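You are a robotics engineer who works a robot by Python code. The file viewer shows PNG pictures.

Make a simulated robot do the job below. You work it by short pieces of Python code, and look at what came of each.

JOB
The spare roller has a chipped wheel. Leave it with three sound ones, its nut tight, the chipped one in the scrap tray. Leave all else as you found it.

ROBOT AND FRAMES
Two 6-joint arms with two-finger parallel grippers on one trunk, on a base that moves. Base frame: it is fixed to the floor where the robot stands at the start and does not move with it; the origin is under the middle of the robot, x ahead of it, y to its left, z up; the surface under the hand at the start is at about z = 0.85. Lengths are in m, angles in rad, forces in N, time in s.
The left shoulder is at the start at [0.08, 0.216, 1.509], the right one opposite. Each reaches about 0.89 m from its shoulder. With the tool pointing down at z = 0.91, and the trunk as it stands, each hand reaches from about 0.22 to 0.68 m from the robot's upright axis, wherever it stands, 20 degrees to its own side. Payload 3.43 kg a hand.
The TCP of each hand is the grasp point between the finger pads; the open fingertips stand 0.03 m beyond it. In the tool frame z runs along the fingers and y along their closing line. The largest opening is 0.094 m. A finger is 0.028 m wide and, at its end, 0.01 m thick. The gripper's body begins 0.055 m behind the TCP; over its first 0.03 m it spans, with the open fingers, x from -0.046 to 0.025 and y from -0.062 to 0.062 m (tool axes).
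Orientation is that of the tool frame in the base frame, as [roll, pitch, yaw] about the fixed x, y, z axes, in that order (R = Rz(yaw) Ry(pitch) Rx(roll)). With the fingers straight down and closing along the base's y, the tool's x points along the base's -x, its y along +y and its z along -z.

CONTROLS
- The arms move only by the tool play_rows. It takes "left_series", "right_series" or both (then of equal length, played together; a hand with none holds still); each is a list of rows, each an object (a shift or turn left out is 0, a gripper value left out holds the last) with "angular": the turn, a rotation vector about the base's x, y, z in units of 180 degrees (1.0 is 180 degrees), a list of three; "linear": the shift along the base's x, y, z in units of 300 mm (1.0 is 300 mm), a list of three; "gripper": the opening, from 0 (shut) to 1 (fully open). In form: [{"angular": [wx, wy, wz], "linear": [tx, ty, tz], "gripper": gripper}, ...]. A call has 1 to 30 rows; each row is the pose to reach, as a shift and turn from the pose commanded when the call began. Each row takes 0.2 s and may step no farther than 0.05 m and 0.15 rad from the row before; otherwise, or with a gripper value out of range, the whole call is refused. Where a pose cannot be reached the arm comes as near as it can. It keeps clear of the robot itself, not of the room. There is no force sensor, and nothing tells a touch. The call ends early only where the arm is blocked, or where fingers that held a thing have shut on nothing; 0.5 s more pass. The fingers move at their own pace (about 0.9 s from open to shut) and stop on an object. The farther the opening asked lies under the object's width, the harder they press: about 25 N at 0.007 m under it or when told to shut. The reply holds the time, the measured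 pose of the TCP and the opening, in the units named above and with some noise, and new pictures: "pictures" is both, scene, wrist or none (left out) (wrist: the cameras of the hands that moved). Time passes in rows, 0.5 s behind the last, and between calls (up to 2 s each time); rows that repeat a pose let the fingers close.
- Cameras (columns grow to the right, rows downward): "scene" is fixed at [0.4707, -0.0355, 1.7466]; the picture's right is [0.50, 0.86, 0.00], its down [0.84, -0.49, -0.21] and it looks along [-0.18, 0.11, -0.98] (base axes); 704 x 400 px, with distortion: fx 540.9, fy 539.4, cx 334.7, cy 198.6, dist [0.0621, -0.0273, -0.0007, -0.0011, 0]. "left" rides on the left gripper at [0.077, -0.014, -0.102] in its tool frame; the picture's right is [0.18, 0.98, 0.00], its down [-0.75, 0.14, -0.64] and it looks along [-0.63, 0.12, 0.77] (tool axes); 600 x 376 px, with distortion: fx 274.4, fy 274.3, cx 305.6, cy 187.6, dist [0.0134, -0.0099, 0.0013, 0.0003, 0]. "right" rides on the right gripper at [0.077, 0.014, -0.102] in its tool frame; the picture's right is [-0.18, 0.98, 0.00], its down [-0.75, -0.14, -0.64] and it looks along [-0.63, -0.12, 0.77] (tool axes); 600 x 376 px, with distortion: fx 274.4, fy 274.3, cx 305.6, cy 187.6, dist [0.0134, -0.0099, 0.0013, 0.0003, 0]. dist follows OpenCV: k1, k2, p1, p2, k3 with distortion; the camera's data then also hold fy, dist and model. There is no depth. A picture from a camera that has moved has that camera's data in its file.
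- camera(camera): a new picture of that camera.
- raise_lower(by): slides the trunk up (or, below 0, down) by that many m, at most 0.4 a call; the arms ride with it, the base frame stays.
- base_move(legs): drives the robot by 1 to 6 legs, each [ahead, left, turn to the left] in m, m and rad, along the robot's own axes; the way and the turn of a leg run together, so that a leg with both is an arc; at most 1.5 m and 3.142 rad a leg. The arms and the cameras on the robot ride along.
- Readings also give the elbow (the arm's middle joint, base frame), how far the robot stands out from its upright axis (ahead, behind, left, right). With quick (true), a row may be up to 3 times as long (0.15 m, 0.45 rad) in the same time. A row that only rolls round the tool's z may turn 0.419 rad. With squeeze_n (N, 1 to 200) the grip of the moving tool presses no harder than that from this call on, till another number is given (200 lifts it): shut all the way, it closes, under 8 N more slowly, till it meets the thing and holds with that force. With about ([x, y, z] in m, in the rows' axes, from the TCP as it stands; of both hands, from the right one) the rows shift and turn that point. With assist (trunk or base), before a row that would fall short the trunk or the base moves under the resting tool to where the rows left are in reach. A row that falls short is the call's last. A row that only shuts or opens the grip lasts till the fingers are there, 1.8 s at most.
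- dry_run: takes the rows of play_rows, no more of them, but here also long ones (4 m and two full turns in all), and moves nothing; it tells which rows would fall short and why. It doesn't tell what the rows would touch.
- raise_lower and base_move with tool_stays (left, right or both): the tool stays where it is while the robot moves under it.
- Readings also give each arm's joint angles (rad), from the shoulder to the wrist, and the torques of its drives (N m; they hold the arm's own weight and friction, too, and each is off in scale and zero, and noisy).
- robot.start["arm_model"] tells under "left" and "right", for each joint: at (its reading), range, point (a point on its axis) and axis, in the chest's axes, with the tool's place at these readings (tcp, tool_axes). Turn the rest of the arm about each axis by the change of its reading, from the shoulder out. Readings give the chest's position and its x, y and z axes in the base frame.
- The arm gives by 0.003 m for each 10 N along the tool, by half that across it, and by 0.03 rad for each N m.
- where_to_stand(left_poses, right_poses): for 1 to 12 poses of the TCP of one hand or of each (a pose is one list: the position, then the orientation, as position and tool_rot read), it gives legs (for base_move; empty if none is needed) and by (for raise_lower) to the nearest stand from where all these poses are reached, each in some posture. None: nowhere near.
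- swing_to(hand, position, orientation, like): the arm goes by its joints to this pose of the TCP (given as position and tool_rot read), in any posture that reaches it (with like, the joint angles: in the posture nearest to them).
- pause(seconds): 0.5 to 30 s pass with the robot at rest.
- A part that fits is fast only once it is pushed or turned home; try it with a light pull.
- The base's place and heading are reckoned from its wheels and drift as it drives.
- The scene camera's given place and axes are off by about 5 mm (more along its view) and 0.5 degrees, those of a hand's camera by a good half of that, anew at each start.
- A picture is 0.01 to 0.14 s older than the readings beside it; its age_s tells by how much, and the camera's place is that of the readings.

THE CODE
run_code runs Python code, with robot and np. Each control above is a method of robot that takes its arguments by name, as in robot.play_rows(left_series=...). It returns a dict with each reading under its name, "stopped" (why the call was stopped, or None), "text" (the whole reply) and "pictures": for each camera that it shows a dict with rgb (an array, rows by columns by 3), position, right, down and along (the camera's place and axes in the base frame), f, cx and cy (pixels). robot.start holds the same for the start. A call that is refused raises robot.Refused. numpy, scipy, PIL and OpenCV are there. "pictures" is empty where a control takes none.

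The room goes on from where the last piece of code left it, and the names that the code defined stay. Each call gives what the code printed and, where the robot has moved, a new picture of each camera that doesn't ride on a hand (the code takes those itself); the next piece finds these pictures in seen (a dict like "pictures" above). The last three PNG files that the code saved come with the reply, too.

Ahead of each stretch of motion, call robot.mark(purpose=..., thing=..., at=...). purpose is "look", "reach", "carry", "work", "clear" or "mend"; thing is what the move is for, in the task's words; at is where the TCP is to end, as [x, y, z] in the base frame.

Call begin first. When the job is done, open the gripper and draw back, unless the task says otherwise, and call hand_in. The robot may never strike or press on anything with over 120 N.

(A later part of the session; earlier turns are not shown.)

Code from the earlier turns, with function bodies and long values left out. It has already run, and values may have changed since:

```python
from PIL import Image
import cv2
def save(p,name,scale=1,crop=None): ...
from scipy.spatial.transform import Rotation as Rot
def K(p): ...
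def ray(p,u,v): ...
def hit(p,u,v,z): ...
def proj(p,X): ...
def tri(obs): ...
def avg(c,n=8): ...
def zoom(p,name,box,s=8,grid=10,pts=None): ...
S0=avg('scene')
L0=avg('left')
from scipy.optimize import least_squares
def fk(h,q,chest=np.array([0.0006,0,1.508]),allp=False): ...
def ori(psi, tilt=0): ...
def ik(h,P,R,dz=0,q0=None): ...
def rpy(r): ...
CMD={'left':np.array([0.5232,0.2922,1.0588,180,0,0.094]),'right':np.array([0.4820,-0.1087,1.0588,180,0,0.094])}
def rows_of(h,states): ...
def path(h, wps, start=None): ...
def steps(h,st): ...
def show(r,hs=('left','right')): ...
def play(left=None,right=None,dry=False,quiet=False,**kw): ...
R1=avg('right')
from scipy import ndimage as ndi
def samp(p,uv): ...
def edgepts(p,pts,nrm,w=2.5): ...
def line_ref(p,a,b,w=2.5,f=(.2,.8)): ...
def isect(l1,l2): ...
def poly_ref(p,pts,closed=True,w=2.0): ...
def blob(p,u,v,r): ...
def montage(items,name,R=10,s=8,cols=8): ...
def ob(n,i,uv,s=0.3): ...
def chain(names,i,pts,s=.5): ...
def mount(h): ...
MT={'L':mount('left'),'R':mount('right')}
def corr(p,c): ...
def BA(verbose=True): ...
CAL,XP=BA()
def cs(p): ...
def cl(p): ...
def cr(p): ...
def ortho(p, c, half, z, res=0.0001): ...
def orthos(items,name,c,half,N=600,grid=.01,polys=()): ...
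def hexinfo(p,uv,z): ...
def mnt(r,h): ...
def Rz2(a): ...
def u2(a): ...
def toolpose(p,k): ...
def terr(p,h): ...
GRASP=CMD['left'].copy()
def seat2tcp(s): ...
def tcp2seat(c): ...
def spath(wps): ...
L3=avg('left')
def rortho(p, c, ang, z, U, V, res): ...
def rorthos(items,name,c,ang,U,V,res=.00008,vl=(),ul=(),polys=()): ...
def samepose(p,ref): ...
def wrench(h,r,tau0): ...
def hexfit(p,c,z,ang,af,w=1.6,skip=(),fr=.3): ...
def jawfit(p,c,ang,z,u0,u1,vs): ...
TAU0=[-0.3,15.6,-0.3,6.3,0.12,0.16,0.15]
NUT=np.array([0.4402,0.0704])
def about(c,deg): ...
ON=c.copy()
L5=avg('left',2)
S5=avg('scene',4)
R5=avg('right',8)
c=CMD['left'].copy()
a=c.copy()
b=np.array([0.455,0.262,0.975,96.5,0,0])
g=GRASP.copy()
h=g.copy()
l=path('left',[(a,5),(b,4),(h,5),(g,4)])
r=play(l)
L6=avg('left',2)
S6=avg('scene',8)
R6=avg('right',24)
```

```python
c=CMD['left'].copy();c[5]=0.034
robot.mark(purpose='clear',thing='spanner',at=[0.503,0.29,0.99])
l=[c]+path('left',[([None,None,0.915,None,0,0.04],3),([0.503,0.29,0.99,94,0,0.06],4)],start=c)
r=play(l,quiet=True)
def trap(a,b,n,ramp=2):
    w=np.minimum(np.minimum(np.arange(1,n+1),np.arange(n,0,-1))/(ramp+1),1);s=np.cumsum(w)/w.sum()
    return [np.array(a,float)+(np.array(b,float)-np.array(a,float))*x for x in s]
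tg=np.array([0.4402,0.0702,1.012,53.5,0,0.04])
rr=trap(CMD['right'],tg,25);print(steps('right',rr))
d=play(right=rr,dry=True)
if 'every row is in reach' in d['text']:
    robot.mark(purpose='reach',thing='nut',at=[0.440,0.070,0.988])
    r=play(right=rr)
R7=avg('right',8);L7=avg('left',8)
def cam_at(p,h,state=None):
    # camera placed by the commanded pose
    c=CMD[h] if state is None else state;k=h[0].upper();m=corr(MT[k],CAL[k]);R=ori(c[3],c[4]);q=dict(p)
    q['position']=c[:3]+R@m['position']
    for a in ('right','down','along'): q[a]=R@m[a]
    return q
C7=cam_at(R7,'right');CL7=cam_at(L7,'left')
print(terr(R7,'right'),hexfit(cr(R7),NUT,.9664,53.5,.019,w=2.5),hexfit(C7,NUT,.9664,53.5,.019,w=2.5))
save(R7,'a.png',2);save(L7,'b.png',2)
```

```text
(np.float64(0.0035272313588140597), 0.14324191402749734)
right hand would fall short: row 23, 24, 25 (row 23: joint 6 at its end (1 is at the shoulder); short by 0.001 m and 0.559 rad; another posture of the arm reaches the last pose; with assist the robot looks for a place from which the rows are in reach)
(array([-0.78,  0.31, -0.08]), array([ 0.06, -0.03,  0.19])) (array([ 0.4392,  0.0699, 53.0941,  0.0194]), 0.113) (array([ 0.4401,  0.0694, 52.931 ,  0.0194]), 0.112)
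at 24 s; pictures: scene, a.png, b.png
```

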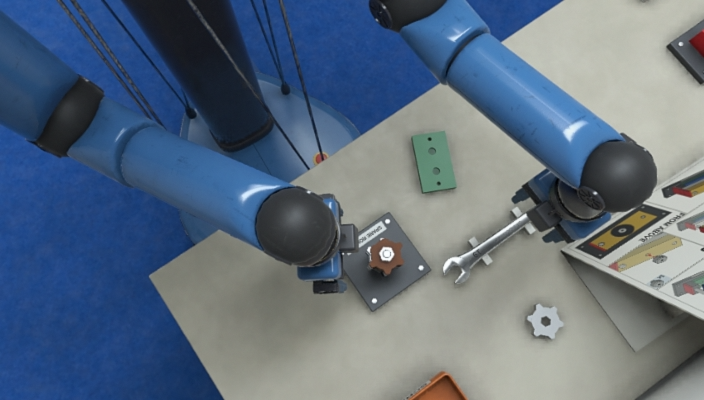

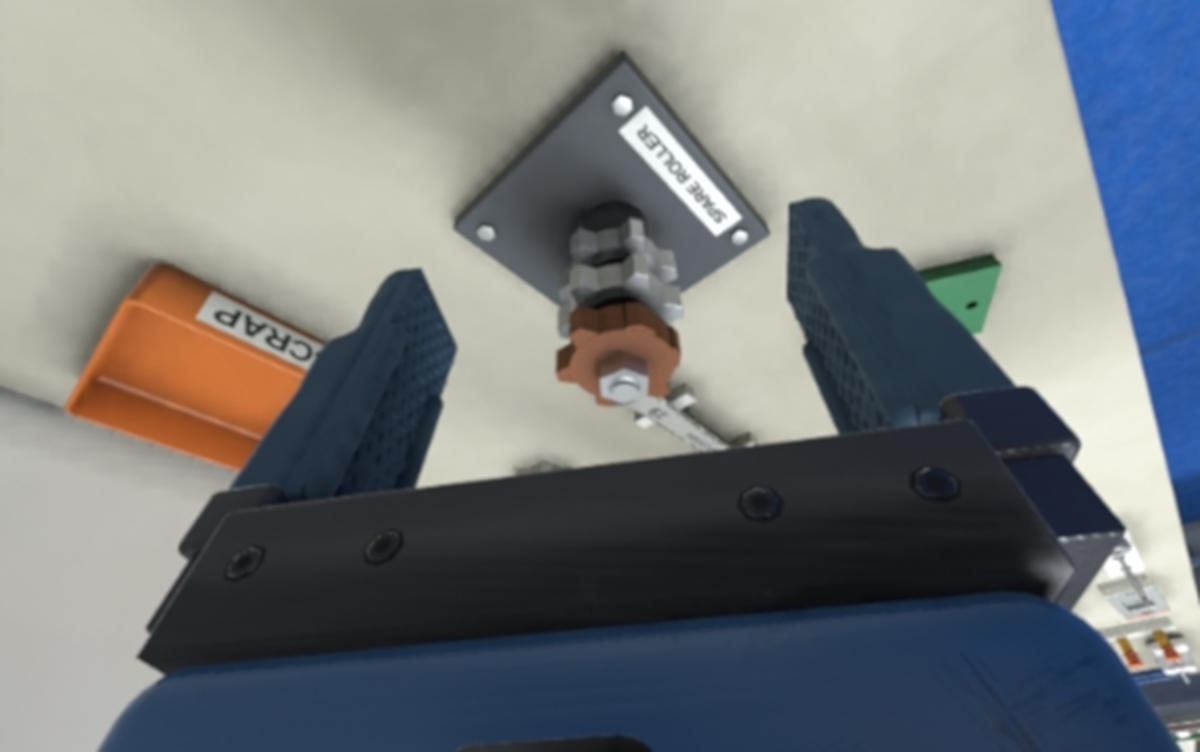

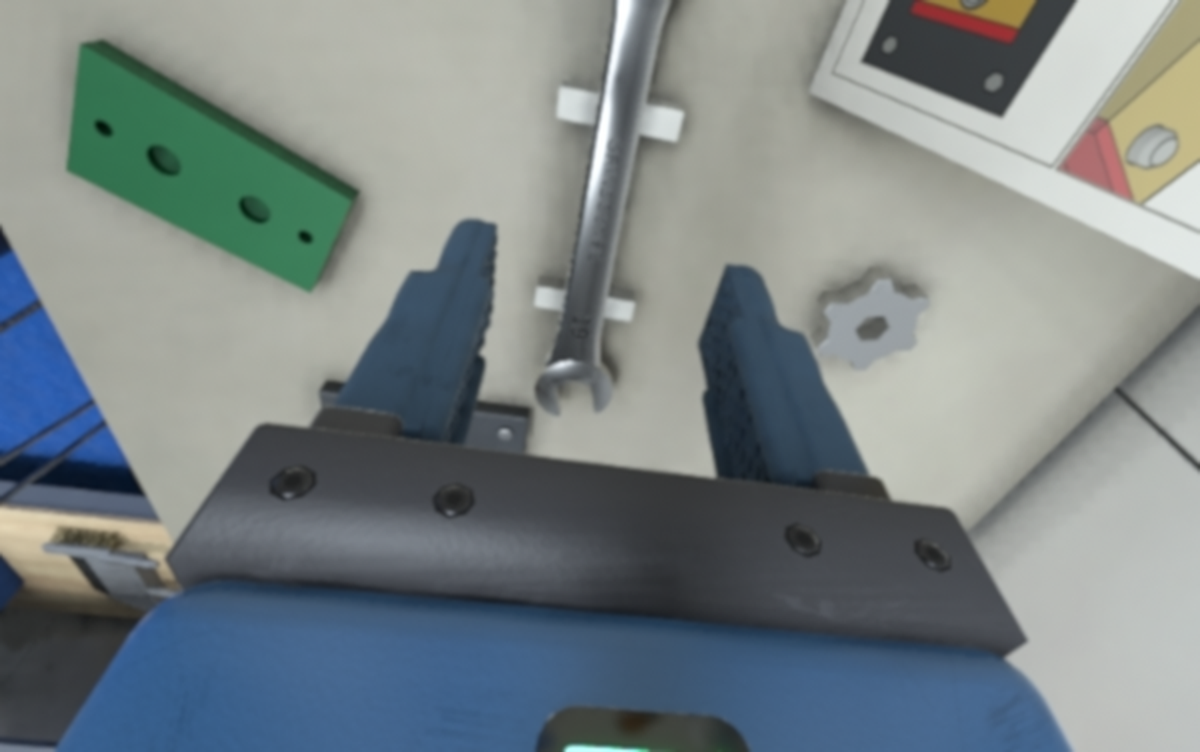

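```python
def rows_of(h,states):
    c=CMD[h];Rc=ori(c[3],c[4]);out=[];prev=np.zeros(3)
    for s in states:
        rv=Rot.from_matrix(ori(s[3],s[4])@Rc.T).as_rotvec();n=np.linalg.norm(rv)
        if n>1e-6:
            alt=rv*(1-2*np.pi/n)
            if np.linalg.norm(alt-prev)<np.linalg.norm(rv-prev): rv=alt
        prev=rv
        out.append({'angular':[float(x) for x in rv/np.pi],'linear':[float(x) for x in (s[:3]-c[:3])/0.3],'gripper':float(np.clip(s[5]/0.094,0,1))})
    return out
d=play(right=rr,dry=True)
if 'every row is in reach' in d['text']:
    robot.mark(purpose='reach',thing='nut',at=[0.440,0.070,0.988])
    r=play(right=rr)
    R7=avg('right',8);C7=cam_at(R7,'right')
    print(terr(R7,'right'),hexfit(cr(R7),NUT,.9664,53.5,.019,w=2.5),hexfit(C7,NUT,.9664,53.5,.019,w=2.5))
    save(R7,'a.png',2);zoom(R7,'b.png',(240,50,370,190),7)
```

```text
every row is in reach
right pos [0.4408 0.0694 1.0119] err mm [ 0.6 -0.8 -0.1] rot err deg [-0.2   0.4   0.24] gap 0.039
   q [-0.67, 0.304, 0.0, 1.517, 0.002, -1.827, 2.875] tau [0.01, 11.32, 2.29, 4.82, 0.07, 0.18, -0.11]
t 30.1 stopped None chest [0.0015, -0.0001, 1.5097]
(array([ 0.85, -0.4 , -1.2 ]), array([-0.12,  0.29,  0.25])) (array([ 0.4409,  0.0699, 52.7775,  0.0192]), 0.063) (array([ 0.4398,  0.07  , 52.6284,  0.0193]), 0.07)
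at 30 s; pictures: scene, a.png, b.png
```

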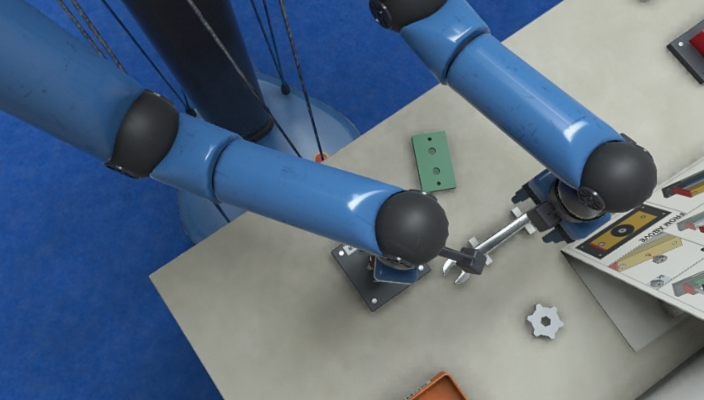

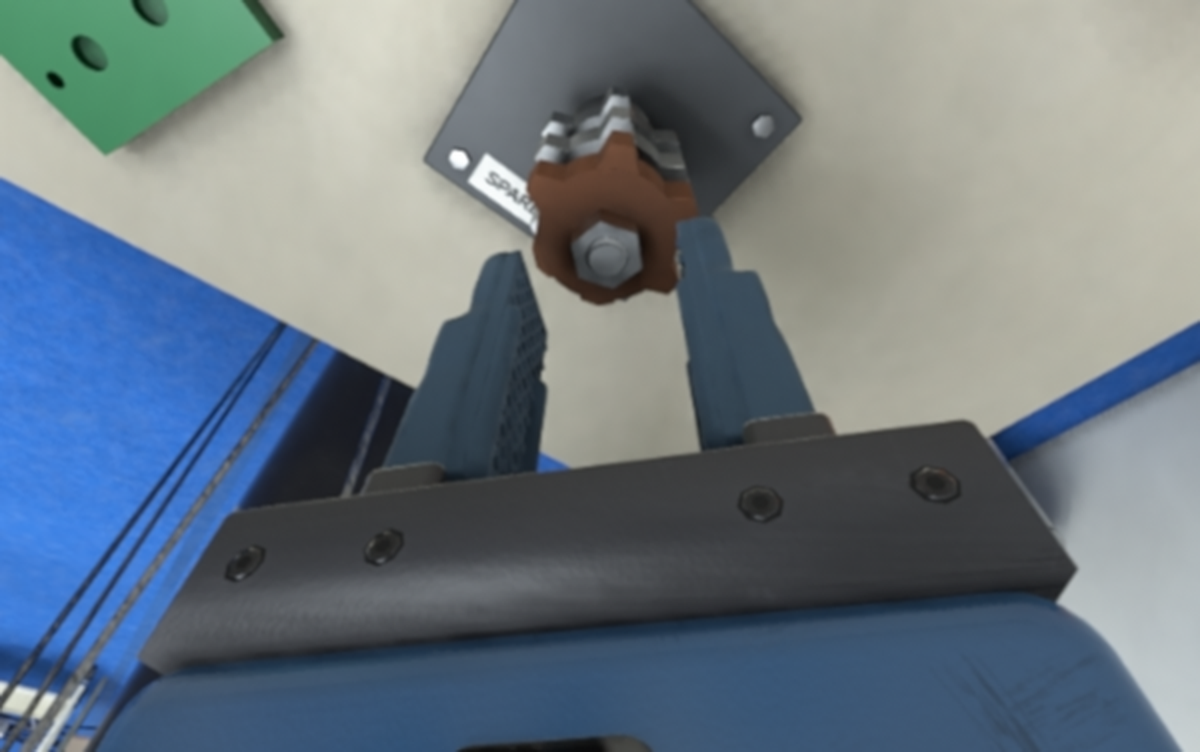

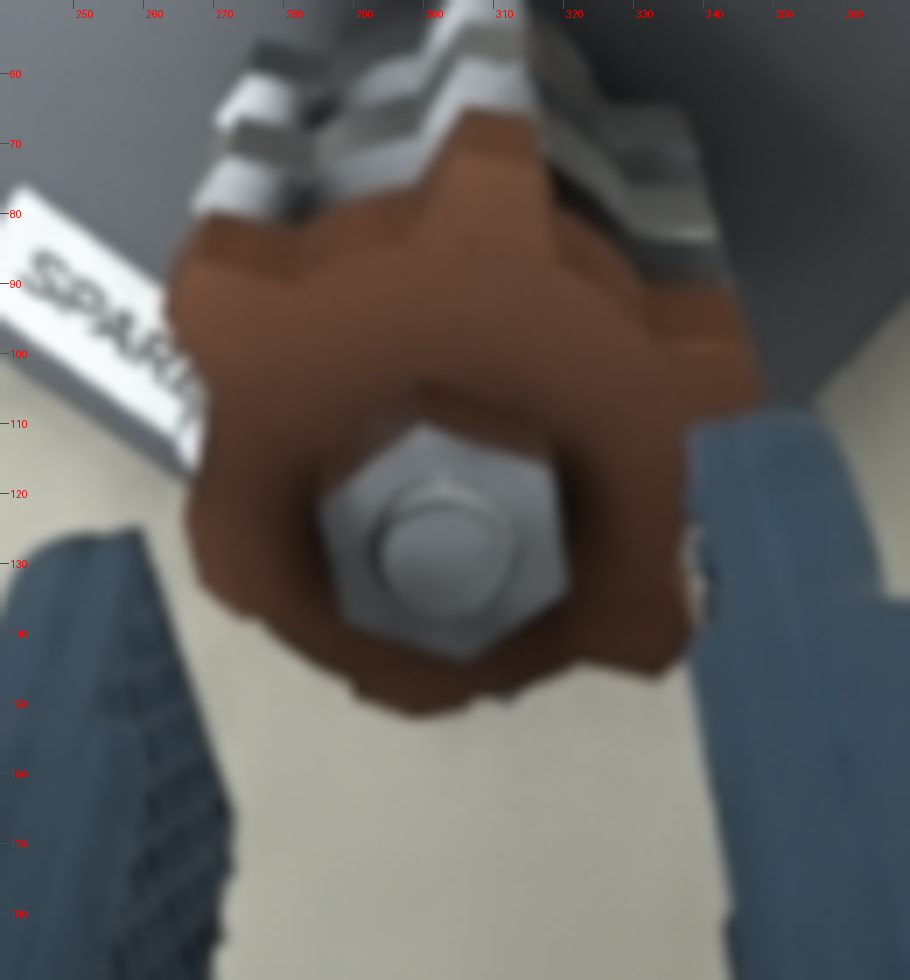

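```python
NR=np.array([0.4399,0.0698])
robot.mark(purpose='reach',thing='nut',at=[0.4399,0.0698,0.9888])
rr=path('right',[([NR[0],NR[1],0.9888,52.8,0,0.031],4)]);rr+=[np.r_[rr[-1][:5],0.010]]
r=play(right=rr)
Ra=avg('right',4);print(hexfit(cam_at(Ra,'right'),NR,.9664,52.8,.019,w=2.5,skip=(1,4)))
robot.mark(purpose='work',thing='nut',at=[0.4399,0.0698,0.9904])
c=CMD['right'].copy();e=c.copy();e[3]+=330;e[2]+=0.00175*330/360
rr=trap(c,e,16,1);print(steps('right',rr))
try:
    r=play(right=rr)
except robot.Refused as ex: print('refused',ex)
Rb=avg('right',4);print(hexfit(cam_at(Rb,'right'),NR,CMD['right'][2]-.0224,CMD['right'][3],.019,w=2.5,skip=(1,4)))
def side(ps,name,box=(245,85,365,205),s=6):
    x0,y0,x1,y1=box;a=np.hstack([p['rgb'][y0:y1,x0:x1] for p in ps]);Image.fromarray(a).resize((a.shape[1]*s,a.shape[0]*s),Image.BICUBIC).save(name)
side([Ra,Rb],'a.png')
```

```text
right pos [0.4402 0.0701 0.9888] err mm [0.3 0.3 0. ] rot err deg [-0.06 -0.07  0.08] gap 0.0182
   q [-0.67, 0.291, 0.0, 1.463, 0.0, -1.754, 2.889] tau [0.19, 11.3, 2.29, 4.93, -0.14, 0.3, -0.1]
t 31.9 stopped None chest [0.0013, -0.0001, 1.5097]
(array([ 0.4398,  0.0698, 52.1725,  0.0192]), 0.215)
(np.float64(0.00010694444444447893), 0.3839724354387534)
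right pos [0.4393 0.0694 0.9898] err mm [-0.6 -0.4 -0.6] rot err deg [-0.11 -0.11  0.18] gap 0.0181
   q [-0.672, 0.293, 0.0, 1.466, -0.002, -1.758, -2.873] tau [0.0, 11.66, 2.41, 4.59, 0.06, 0.16, -0.11]
t 35.6 stopped None chest [0.0012, -0.0003, 1.5097]
(array([  0.4399,   0.0699, 384.0095,   0.0188]), 0.282)
at 36 s; pictures: scene, a.png
```

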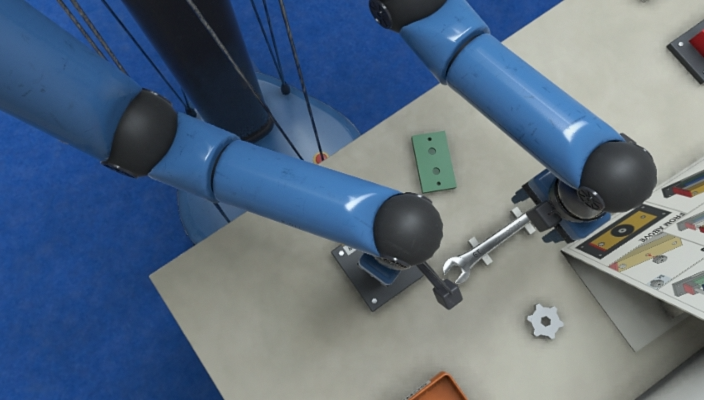

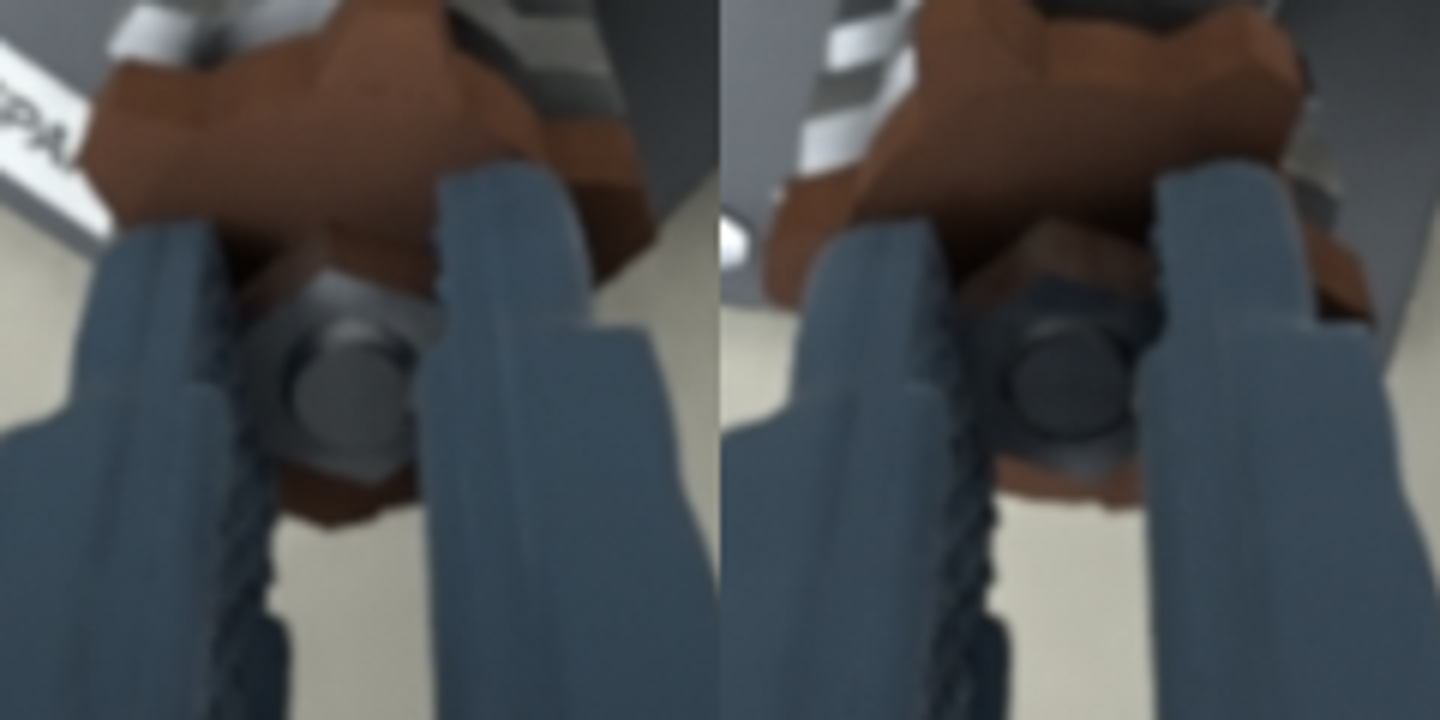

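```python
TURN=49+330;PITCH=0.00175
def stroke(sign,deg=300,gap=0.028):
    global TURN
    c=CMD['right'].copy();o=c.copy();o[5]=gap;b=o.copy();b[3]-=sign*deg;g=b.copy();g[5]=0.010;e=g.copy();e[3]+=sign*deg;e[2]+=sign*PITCH*deg/360
    n=int(np.ceil(deg/23.5))+1
    r=play(right=[o]+trap(o,b,n,1)+[g]+trap(g,e,n,1));TURN+=sign*deg;return r
def bright(p,g=2.0):
    q=dict(p);q['rgb']=np.clip(p['rgb'].astype(float)*g,0,255).astype(np.uint8);return q
RS=[Rb]
for i in range(2):
    r=stroke(1);RS.append(avg('right',8));print(TURN,CMD['right'],terr(RS[-1],'right'))
    if r['stopped']: break
side([bright(p) for p in RS],'a.png',(265,80,345,185),7)
```

```text
right pos [0.4394 0.0689 0.9906] err mm [-0.5 -0.9 -1.3] rot err deg [-0.08  0.09  0.12] gap 0.0182
   q [-0.67, 0.295, 0.0, 1.466, 0.002, -1.765, -2.871] tau [1.04, 13.45, 2.11, 5.77, -0.54, 0.52, -0.12]
t 43.2 stopped None chest [0.0011, 0.0001, 1.5097]
679 [  0.4399   0.0698   0.9919 382.8      0.       0.01  ] (array([ 0.43, -0.33,  0.12]), array([-0.11,  0.26,  0.2 ]))
right pos [0.4389 0.0706 0.9919] err mm [-1.   0.8 -1.4] rot err deg [-0.13  0.07  0.  ] gap 0.0182
   q [-0.672, 0.295, 0.0, 1.471, -0.002, -1.77, -2.868] tau [0.14, 13.58, 2.28, 6.7, -0.07, 0.12, 0.01]
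t 51.3 stopped None chest [0.0017, -0.0002, 1.5097]
979 [  0.4399   0.0698   0.9933 382.8      0.       0.01  ] (array([ 0.16,  1.03, -0.26]), array([-0.11,  0.1 ,  0.01]))
at 51 s; pictures: scene, a.png
```

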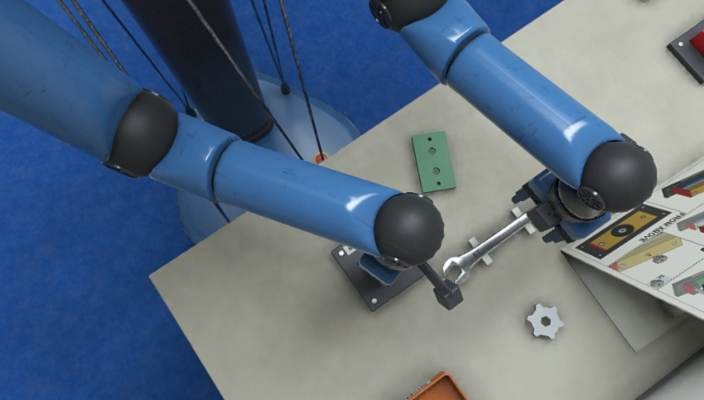

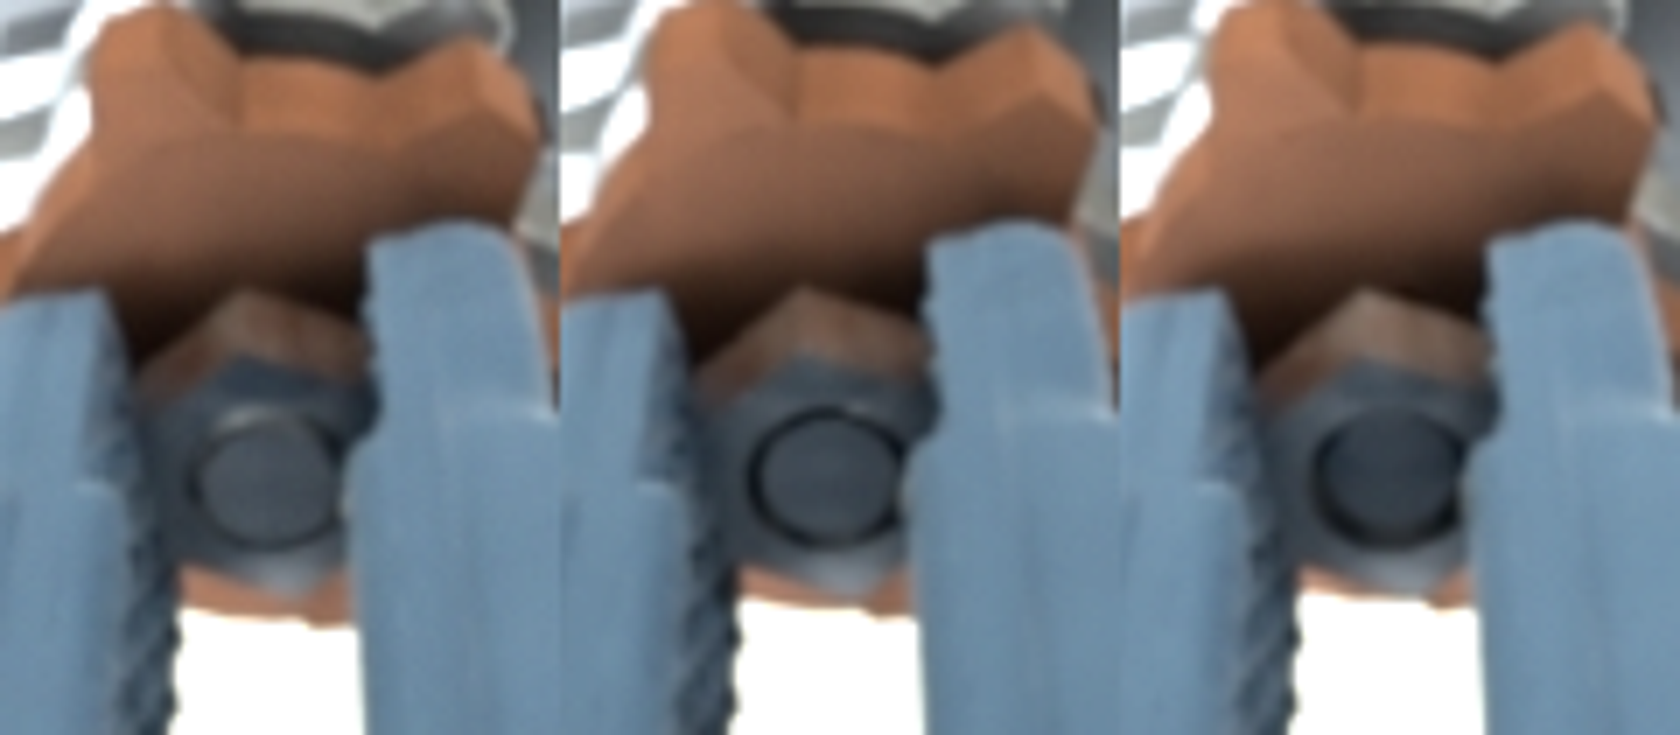

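```python
def shift(pa,pb,box):
    x0,y0,x1,y1=box;g=lambda p:cv2.cvtColor(p['rgb'],cv2.COLOR_RGB2GRAY).astype(float)
    A=g(pa)[y0:y1,x0:x1];B=g(pb);yy,xx=np.mgrid[y0:y1,x0:x1];nm=lambda a:(a-a.mean())/a.std()
    f=lambda d:(nm(ndi.map_coordinates(B,[yy+d[1],xx+d[0]],order=1))-nm(A)).ravel()
    d0=min([(dx,dy) for dx in (-2,0,2) for dy in range(-16,17)],key=lambda d:np.sum(f(d)**2))
    return least_squares(f,np.array(d0)+.01,diff_step=None).x
def rise(p):
    w=shift(RS[0],p,(275,72,345,102));n=shift(RS[0],p,(288,117,315,132));return w,n,n[1]-w[1]
for p in RS: print(rise(p))
Z0=0.9888
def zt(T): return Z0+PITCH*(T-49)/360
def stroke(sign,deg=300,gap=0.028,lead=0.0,quiet=False):
    global TURN
    c=CMD['right'].copy();o=c.copy();o[5]=gap;b=o.copy();b[3]-=sign*deg;b[2]=zt(TURN);g=b.copy();g[5]=0.010;e=g.copy();e[3]+=sign*deg;e[2]=zt(TURN+sign*deg)+lead
    n=int(np.ceil(deg/23.5))+1
    r=play(right=[o]+trap(o,b,n,1)+[g]+trap(g,e,n,1),quiet=quiet);TURN+=sign*deg;return r
for i in range(3):
    prev=rise(RS[-1])[2]
    r=stroke(1,lead=0.001);RS.append(avg('right',8));x=rise(RS[-1]);print(TURN,CMD['right'],x)
    if r['stopped'] or abs(x[2]-prev-1.25)>.45: break
side([bright(p) for p in RS[-3:]],'a.png',(265,70,345,185),7)
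```

```text
(array([-0.,  0.]), array([0., 0.]), np.float64(-1.600157460758555e-13))
(array([-0.3106, -1.3228]), array([-0.    , -0.3604]), np.float64(0.9624398572180568))
(array([-0.0624, -1.6403]), array([ 0.2308, -0.2794]), np.float64(1.3608981631610124))
right pos [0.4398 0.0691 0.9973] err mm [-0.1 -0.7  1.5] rot err deg [-0.05  0.04  0.12] gap 0.0182
   q [-0.67, 0.295, 0.0, 1.484, 0.0, -1.782, -2.871] tau [-0.06, 11.6, 2.39, 4.42, 0.03, 0.12, -0.05]
t 59.2 stopped None chest [0.0015, -0.0003, 1.5097]
1279 [  0.4399   0.0698   0.9958 382.8      0.       0.01  ] (array([-0.6261, -3.8582]), array([ 0.9011, -1.8013]), np.float64(2.0569339425028397))
at 59 s; pictures: scene, a.png
```

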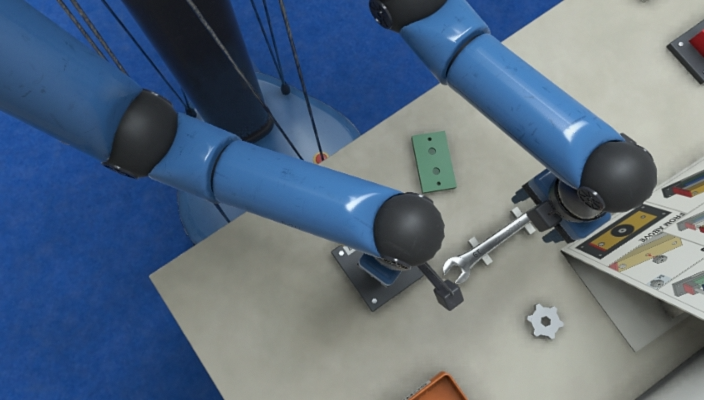

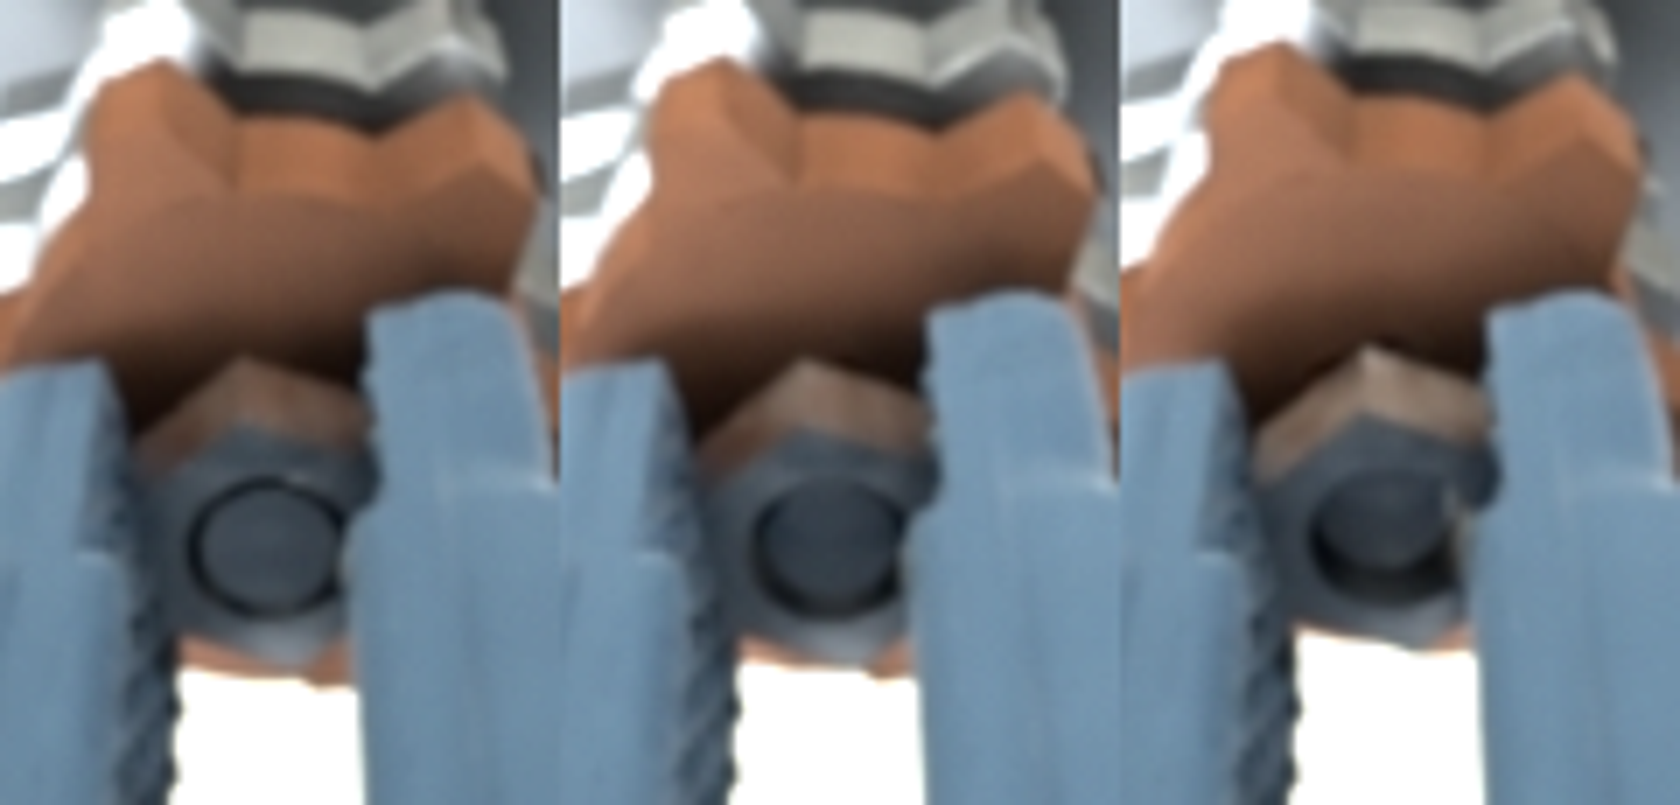

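```python
PITCH=0.0015
def nutrise(p):
    w,n,d=rise(p);dh=(CMD['right'][2]-0.9904)*1000
    return round(dh+(d-.72*dh)/.95,2),round(PITCH*1000*(TURN-379)/360,2),w,n
for i in range(2):
    r=stroke(1,lead=0.0008);RS.append(avg('right',8));x=nutrise(RS[-1]);print(TURN,CMD['right'],x)
    if r['stopped'] or abs(x[0]-x[1])>.7: break
side([bright(p) for p in RS[-3:]],'a.png',(265,70,345,185),7)
```

```text
right pos [0.4399 0.0699 0.9964] err mm [0.  0.1 0.4] rot err deg [-0.13  0.07  0.18] gap 0.0182
   q [-0.672, 0.297, 0.0, 1.48, 0.0, -1.78, -2.871] tau [-0.07, 12.38, 2.16, 4.56, -0.02, 0.21, -0.08]
t 66.8 stopped None chest [0.0016, -0.0002, 1.5097]
1579 [  0.4399   0.0698   0.996  382.8      0.       0.01  ] (np.float64(2.41), 5.0, array([ 0.6535, -3.247 ]), array([-0.0159, -2.2442]))
at 67 s; pictures: scene, a.png
```

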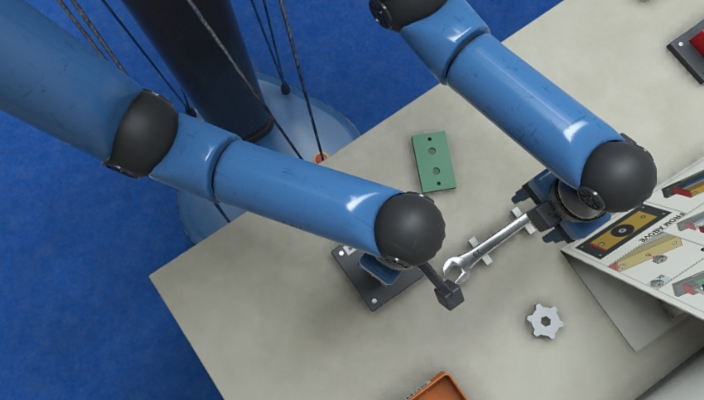

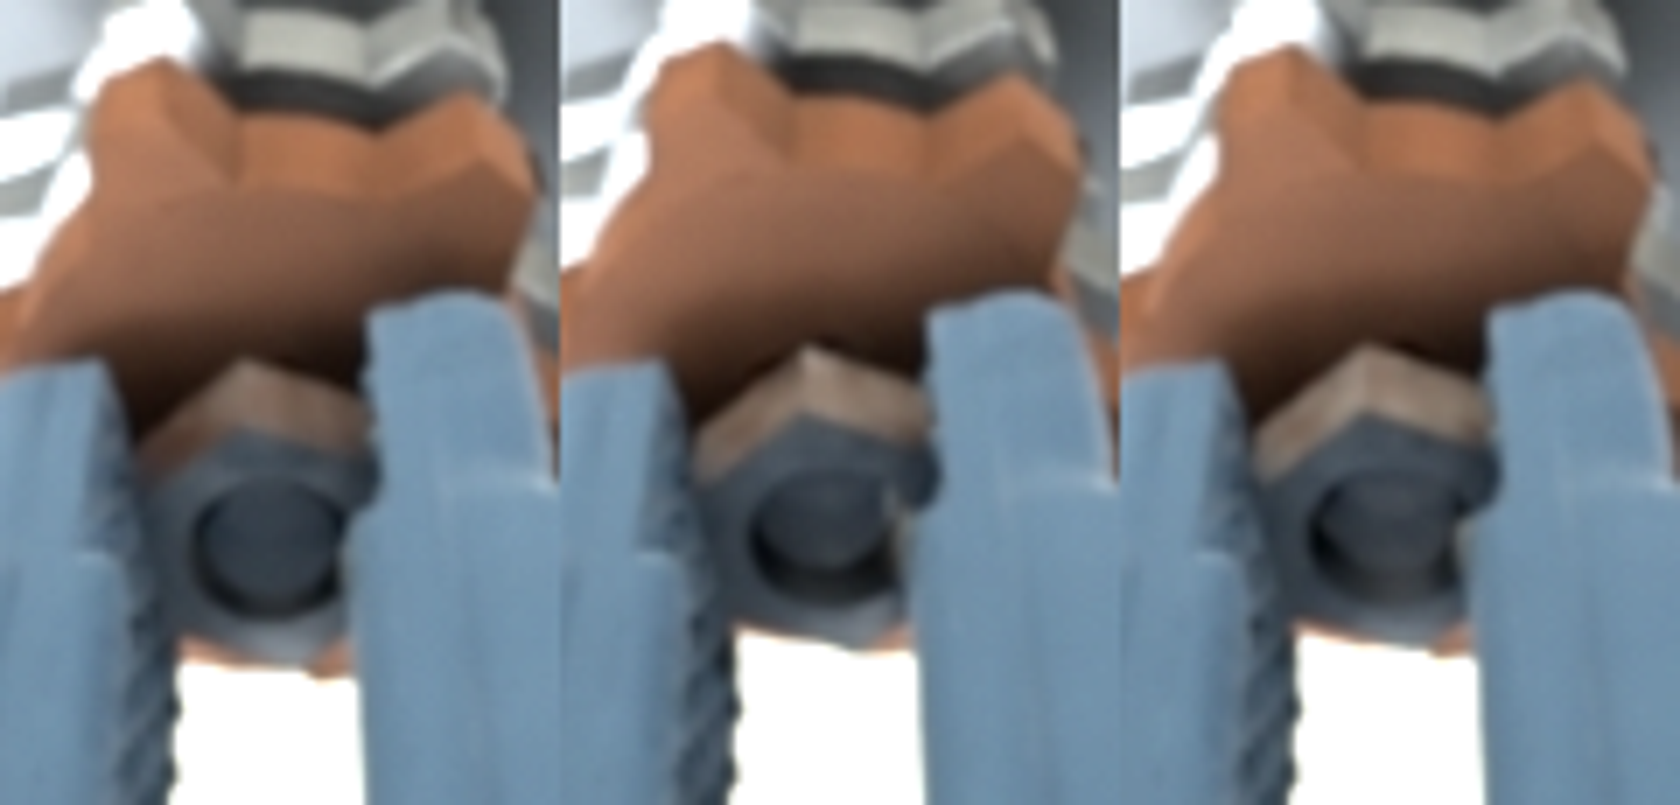

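```python
NUTOFF=CMD['right'].copy()
robot.mark(purpose='carry',thing='nut',at=[0.42,-0.16,1.025])
r=play(right=path('right',[([None,None,NUTOFF[2]+0.005,None,0,0.01],3)]))
Rc=avg('right',6);x=rise(Rc);print(x)
side([bright(p) for p in [RS[-1],Rc]],'a.png',(265,60,345,185),7)
if x[0][1]<-5.5 and x[1][1]>-3.3:
    rr=path('right',[([None,None,1.02,None,0,0.01],4),([0.42,-0.16,1.025,None,0,0.01],9)]);print(steps('right',rr))
    d=play(right=rr,dry=True)
    if 'every row is in reach' in d['text']:
        r=play(right=rr);Rd=avg('right',8);S8=avg('scene',12)
        side([Rd],'b.png',(245,80,365,200),7);zoom(S8,'c.png',(355,225,415,285),14)
```

```text
right pos [0.4395 0.0701 1.0024] err mm [-0.4  0.3  1.4] rot err deg [-0.08  0.09  0.  ] gap 0.0182
   q [-0.672, 0.297, 0.0, 1.499, 0.0, -1.798, -2.868] tau [-0.29, 11.67, 2.21, 4.44, 0.04, 0.12, -0.11]
t 67.9 stopped None chest [0.0016, -0.0002, 1.5097]
(array([ 1.129, -7.764]), array([ 1.5274, -5.4671]), np.float64(2.296885225090052))
at 68 s; pictures: scene, a.png
```

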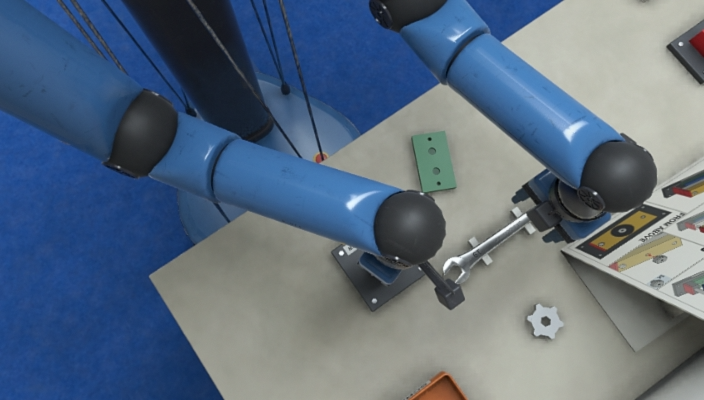

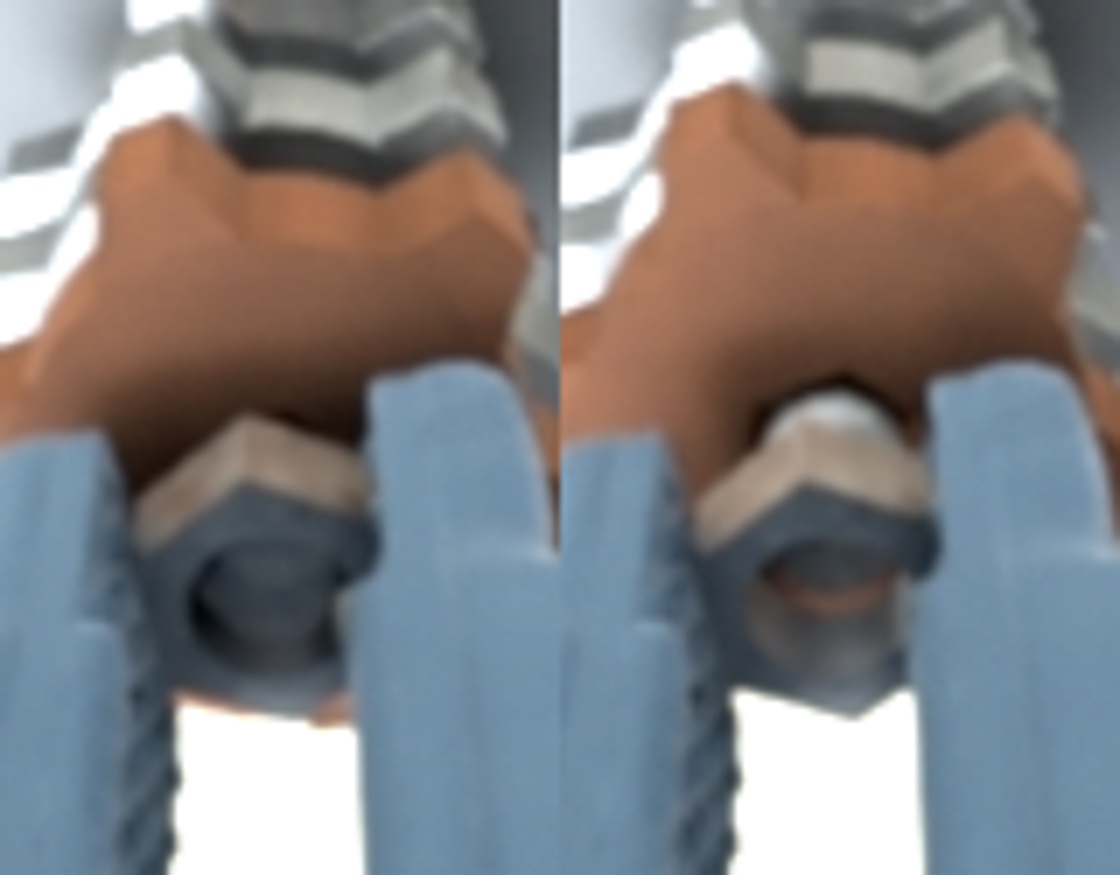

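```python
rr=path('right',[([None,None,1.02,None,0,0.01],4),([0.42,-0.16,1.025,None,0,0.01],9)]);print(steps('right',rr))
d=play(right=rr,dry=True)
if 'every row is in reach' in d['text']:
    r=play(right=rr);Rd=avg('right',8);S8=avg('scene',12)
    side([Rd],'b.png',(245,80,365,200),7)
    rorthos([(cs(S8),.9562),(C7,.9562)],'c.png',NUT,4,(-.035,.035),(-.035,.035),res=.0001,vl=(0,),ul=(0,))
    orthos([(cs(S0),.881),(cl(L0),.881),(cr(R1),.881)],'a.png',(.68,0.0),.11,N=520,grid=.02)
```

```text
(np.float64(0.038289180311146205), 0.0)
right hand would fall short: row 8, 9, 10, 11, 12, 13 (row 8: joint 6 at its end (1 is at the shoulder); short by 0.013 m and 0.0 rad; another posture of the arm reaches the last pose; with assist the robot looks for a place from which the rows are in reach)
at 68 s; pictures: scene
```

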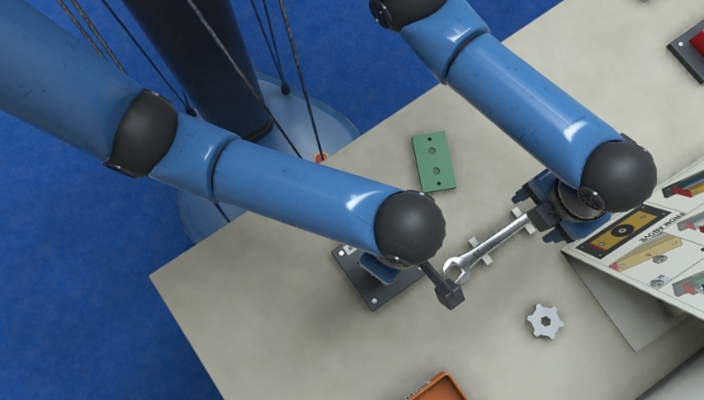

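```python
rr=path('right',[([None,None,1.02,None,0,0.01],4),([0.42,-0.16,1.025,348,0,0.01],9)]);print(steps('right',rr))
d=play(right=rr,dry=True)
if 'every row is in reach' in d['text']:
    r=play(right=rr);Rd=avg('right',8);S8=avg('scene',12)
    side([Rd],'b.png',(245,80,365,200),7)
    rorthos([(cs(S8),.9562),(C7,.9562)],'c.png',NUT,4,(-.035,.035),(-.035,.035),res=.0001,vl=(0,),ul=(0,))
    orthos([(cs(S0),.881),(cl(L0),.881),(cr(R1),.881)],'a.png',(.68,0.0),.11,N=520,grid=.02)
```

```text
(np.float64(0.038289180311146205), 0.10081251597116306)
every row is in reach
right pos [ 0.4196 -0.1593  1.0248] err mm [-0.4  0.7 -0.2] rot err deg [-0.19  0.1   0.2 ] gap 0.0182
   q [-0.166, -0.003, 0.0, 1.955, -0.005, -1.951, -2.772] tau [-0.83, 7.06, 2.31, 4.32, -0.07, 0.15, -0.05]
t 70.8 stopped None chest [0.0003, -0.0005, 1.508]
at 71 s; pictures: scene, b.png, c.png, a.png
```

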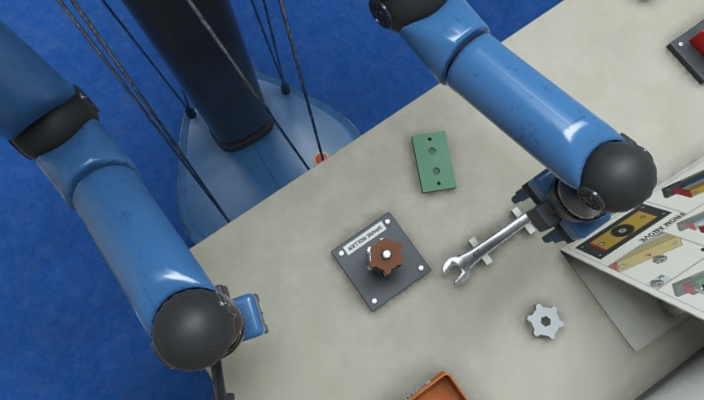

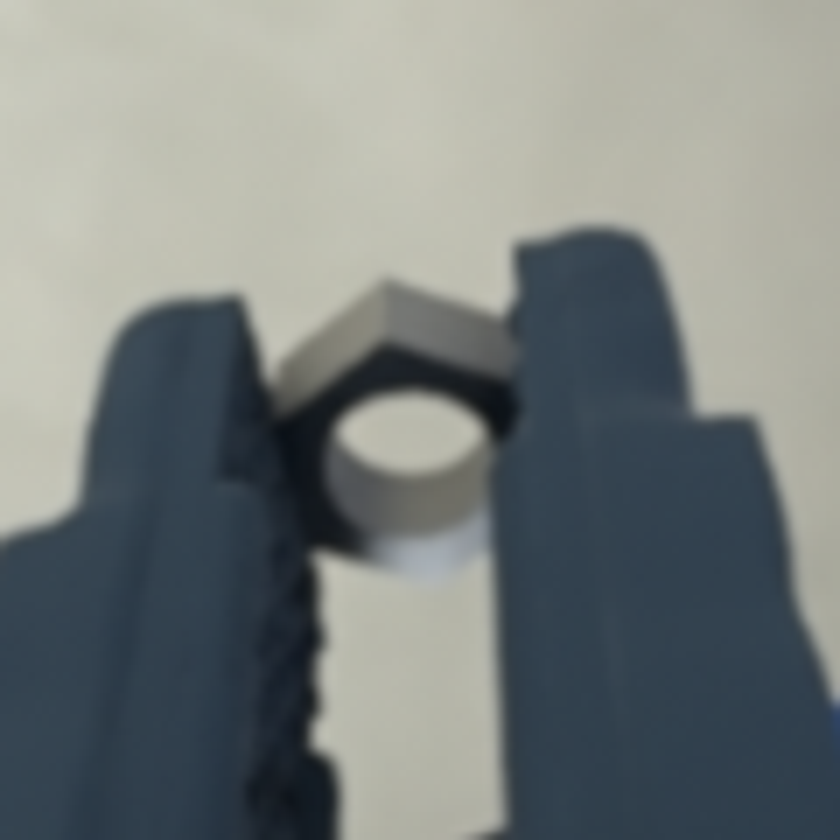

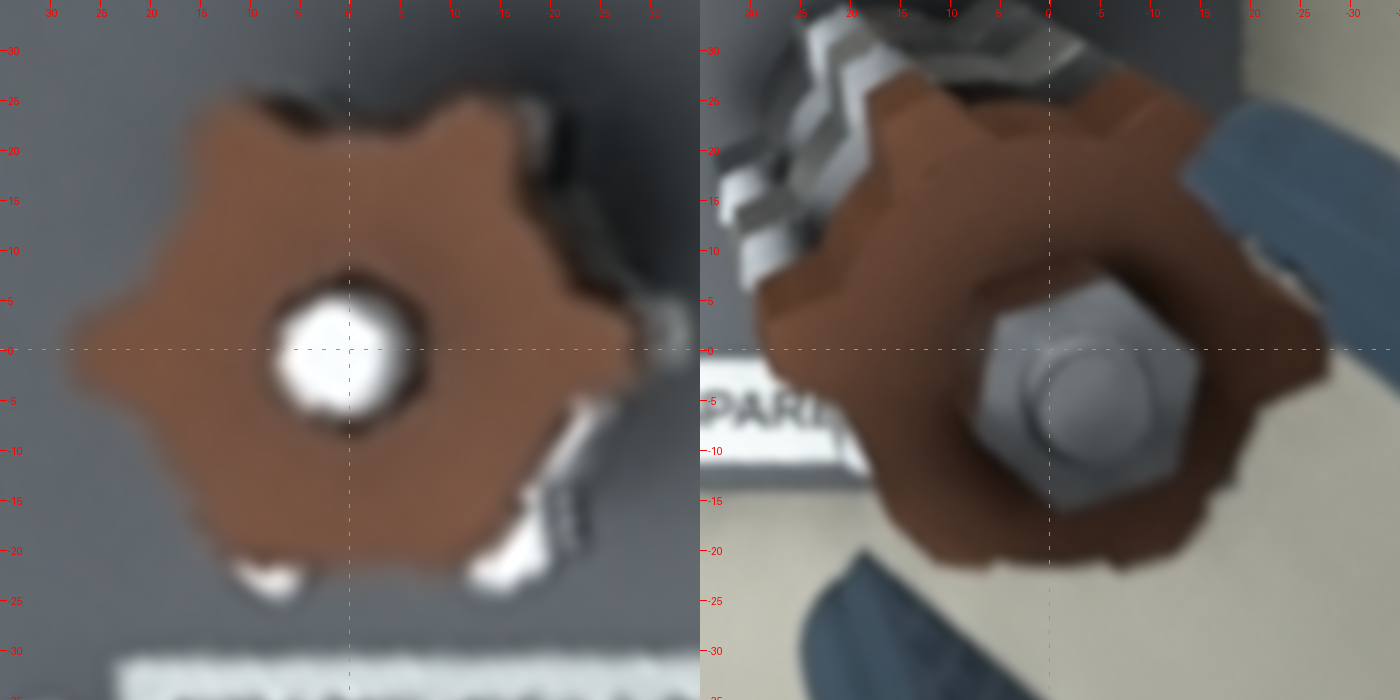

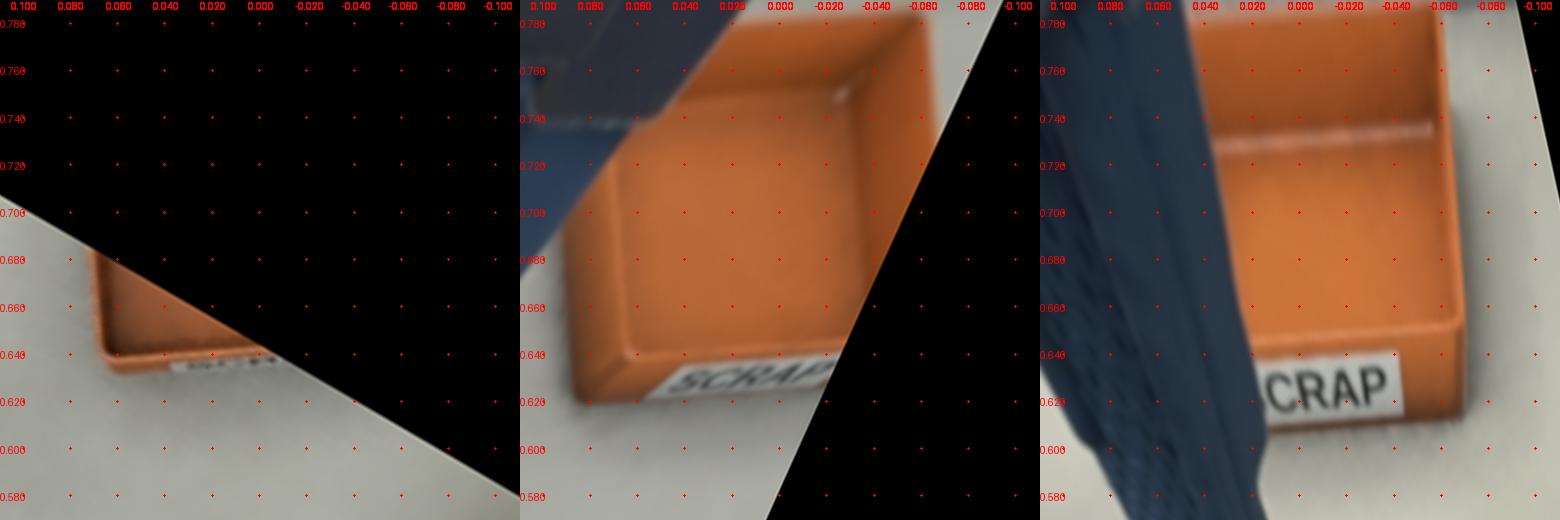

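```python
l=trap(CMD['left'],[0.4342,0.0696,1.016,184,20,0.076],14);print(steps('left',l))
for dz in (-.06,-.08,-.1): print(dz,ik('left',np.array([.684,.005,.888]),ori(184,20),dz),ik('left',np.array([.653,.246,.883]),ori(168,0),dz))
d=play(l,dry=True)
if 'every row is in reach' in d['text']:
    robot.mark(purpose='reach',thing='chipped wheel',at=[0.4342,0.0696,0.978])
    r=play(l);L9=avg('left',12);C9=cam_at(L9,'left');print(terr(L9,'left'))
    save(L9,'a.png',2)
    rorthos([(C9,.9562),(cl(L9),.9562)],'c.png',NUT,4,(-.035,.035),(-.035,.035),res=.0001,vl=(-.028,0,.028),ul=(0,))
```

```text
(np.float64(0.019362334569984103), 0.13408833198304795)
-0.06 (array([-0.384,  0.851,  0.   ,  0.323, -0.197, -0.868,  0.558]), 0.0) (array([ 0.053,  0.777,  0.   ,  0.497,  0.   , -1.275, -0.263]), 0.0)
-0.08 (array([-0.384,  0.754,  0.   ,  0.586, -0.175, -1.03 ,  0.52 ]), 0.0) (array([ 0.053,  0.724,  0.   ,  0.667,  0.   , -1.391, -0.263]), 0.0)
-0.1 (array([-0.384,  0.716,  0.   ,  0.723, -0.166, -1.128,  0.501]), 0.0) (array([ 0.053,  0.696,  0.   ,  0.783,  0.   , -1.479, -0.262]), 0.0)
every row is in reach
left pos [0.4322 0.071  1.0158] err mm [-2.   1.4 -0.2] rot err deg [ 0.05 -0.39  0.11] gap 0.0751
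   q [-0.49, -0.086, 0.0, 1.976, -0.185, -1.587, 0.531] tau [0.38, 8.18, -0.38, 6.8, -0.03, 0.58, 0.04]
t 74.0 stopped None chest [0.0003, -0.0004, 1.508]
(array([-4.08, -0.24, -0.77]), array([ 0.05, -0.28, -0.02]))
at 74 s; pictures: scene, a.png, c.png
```

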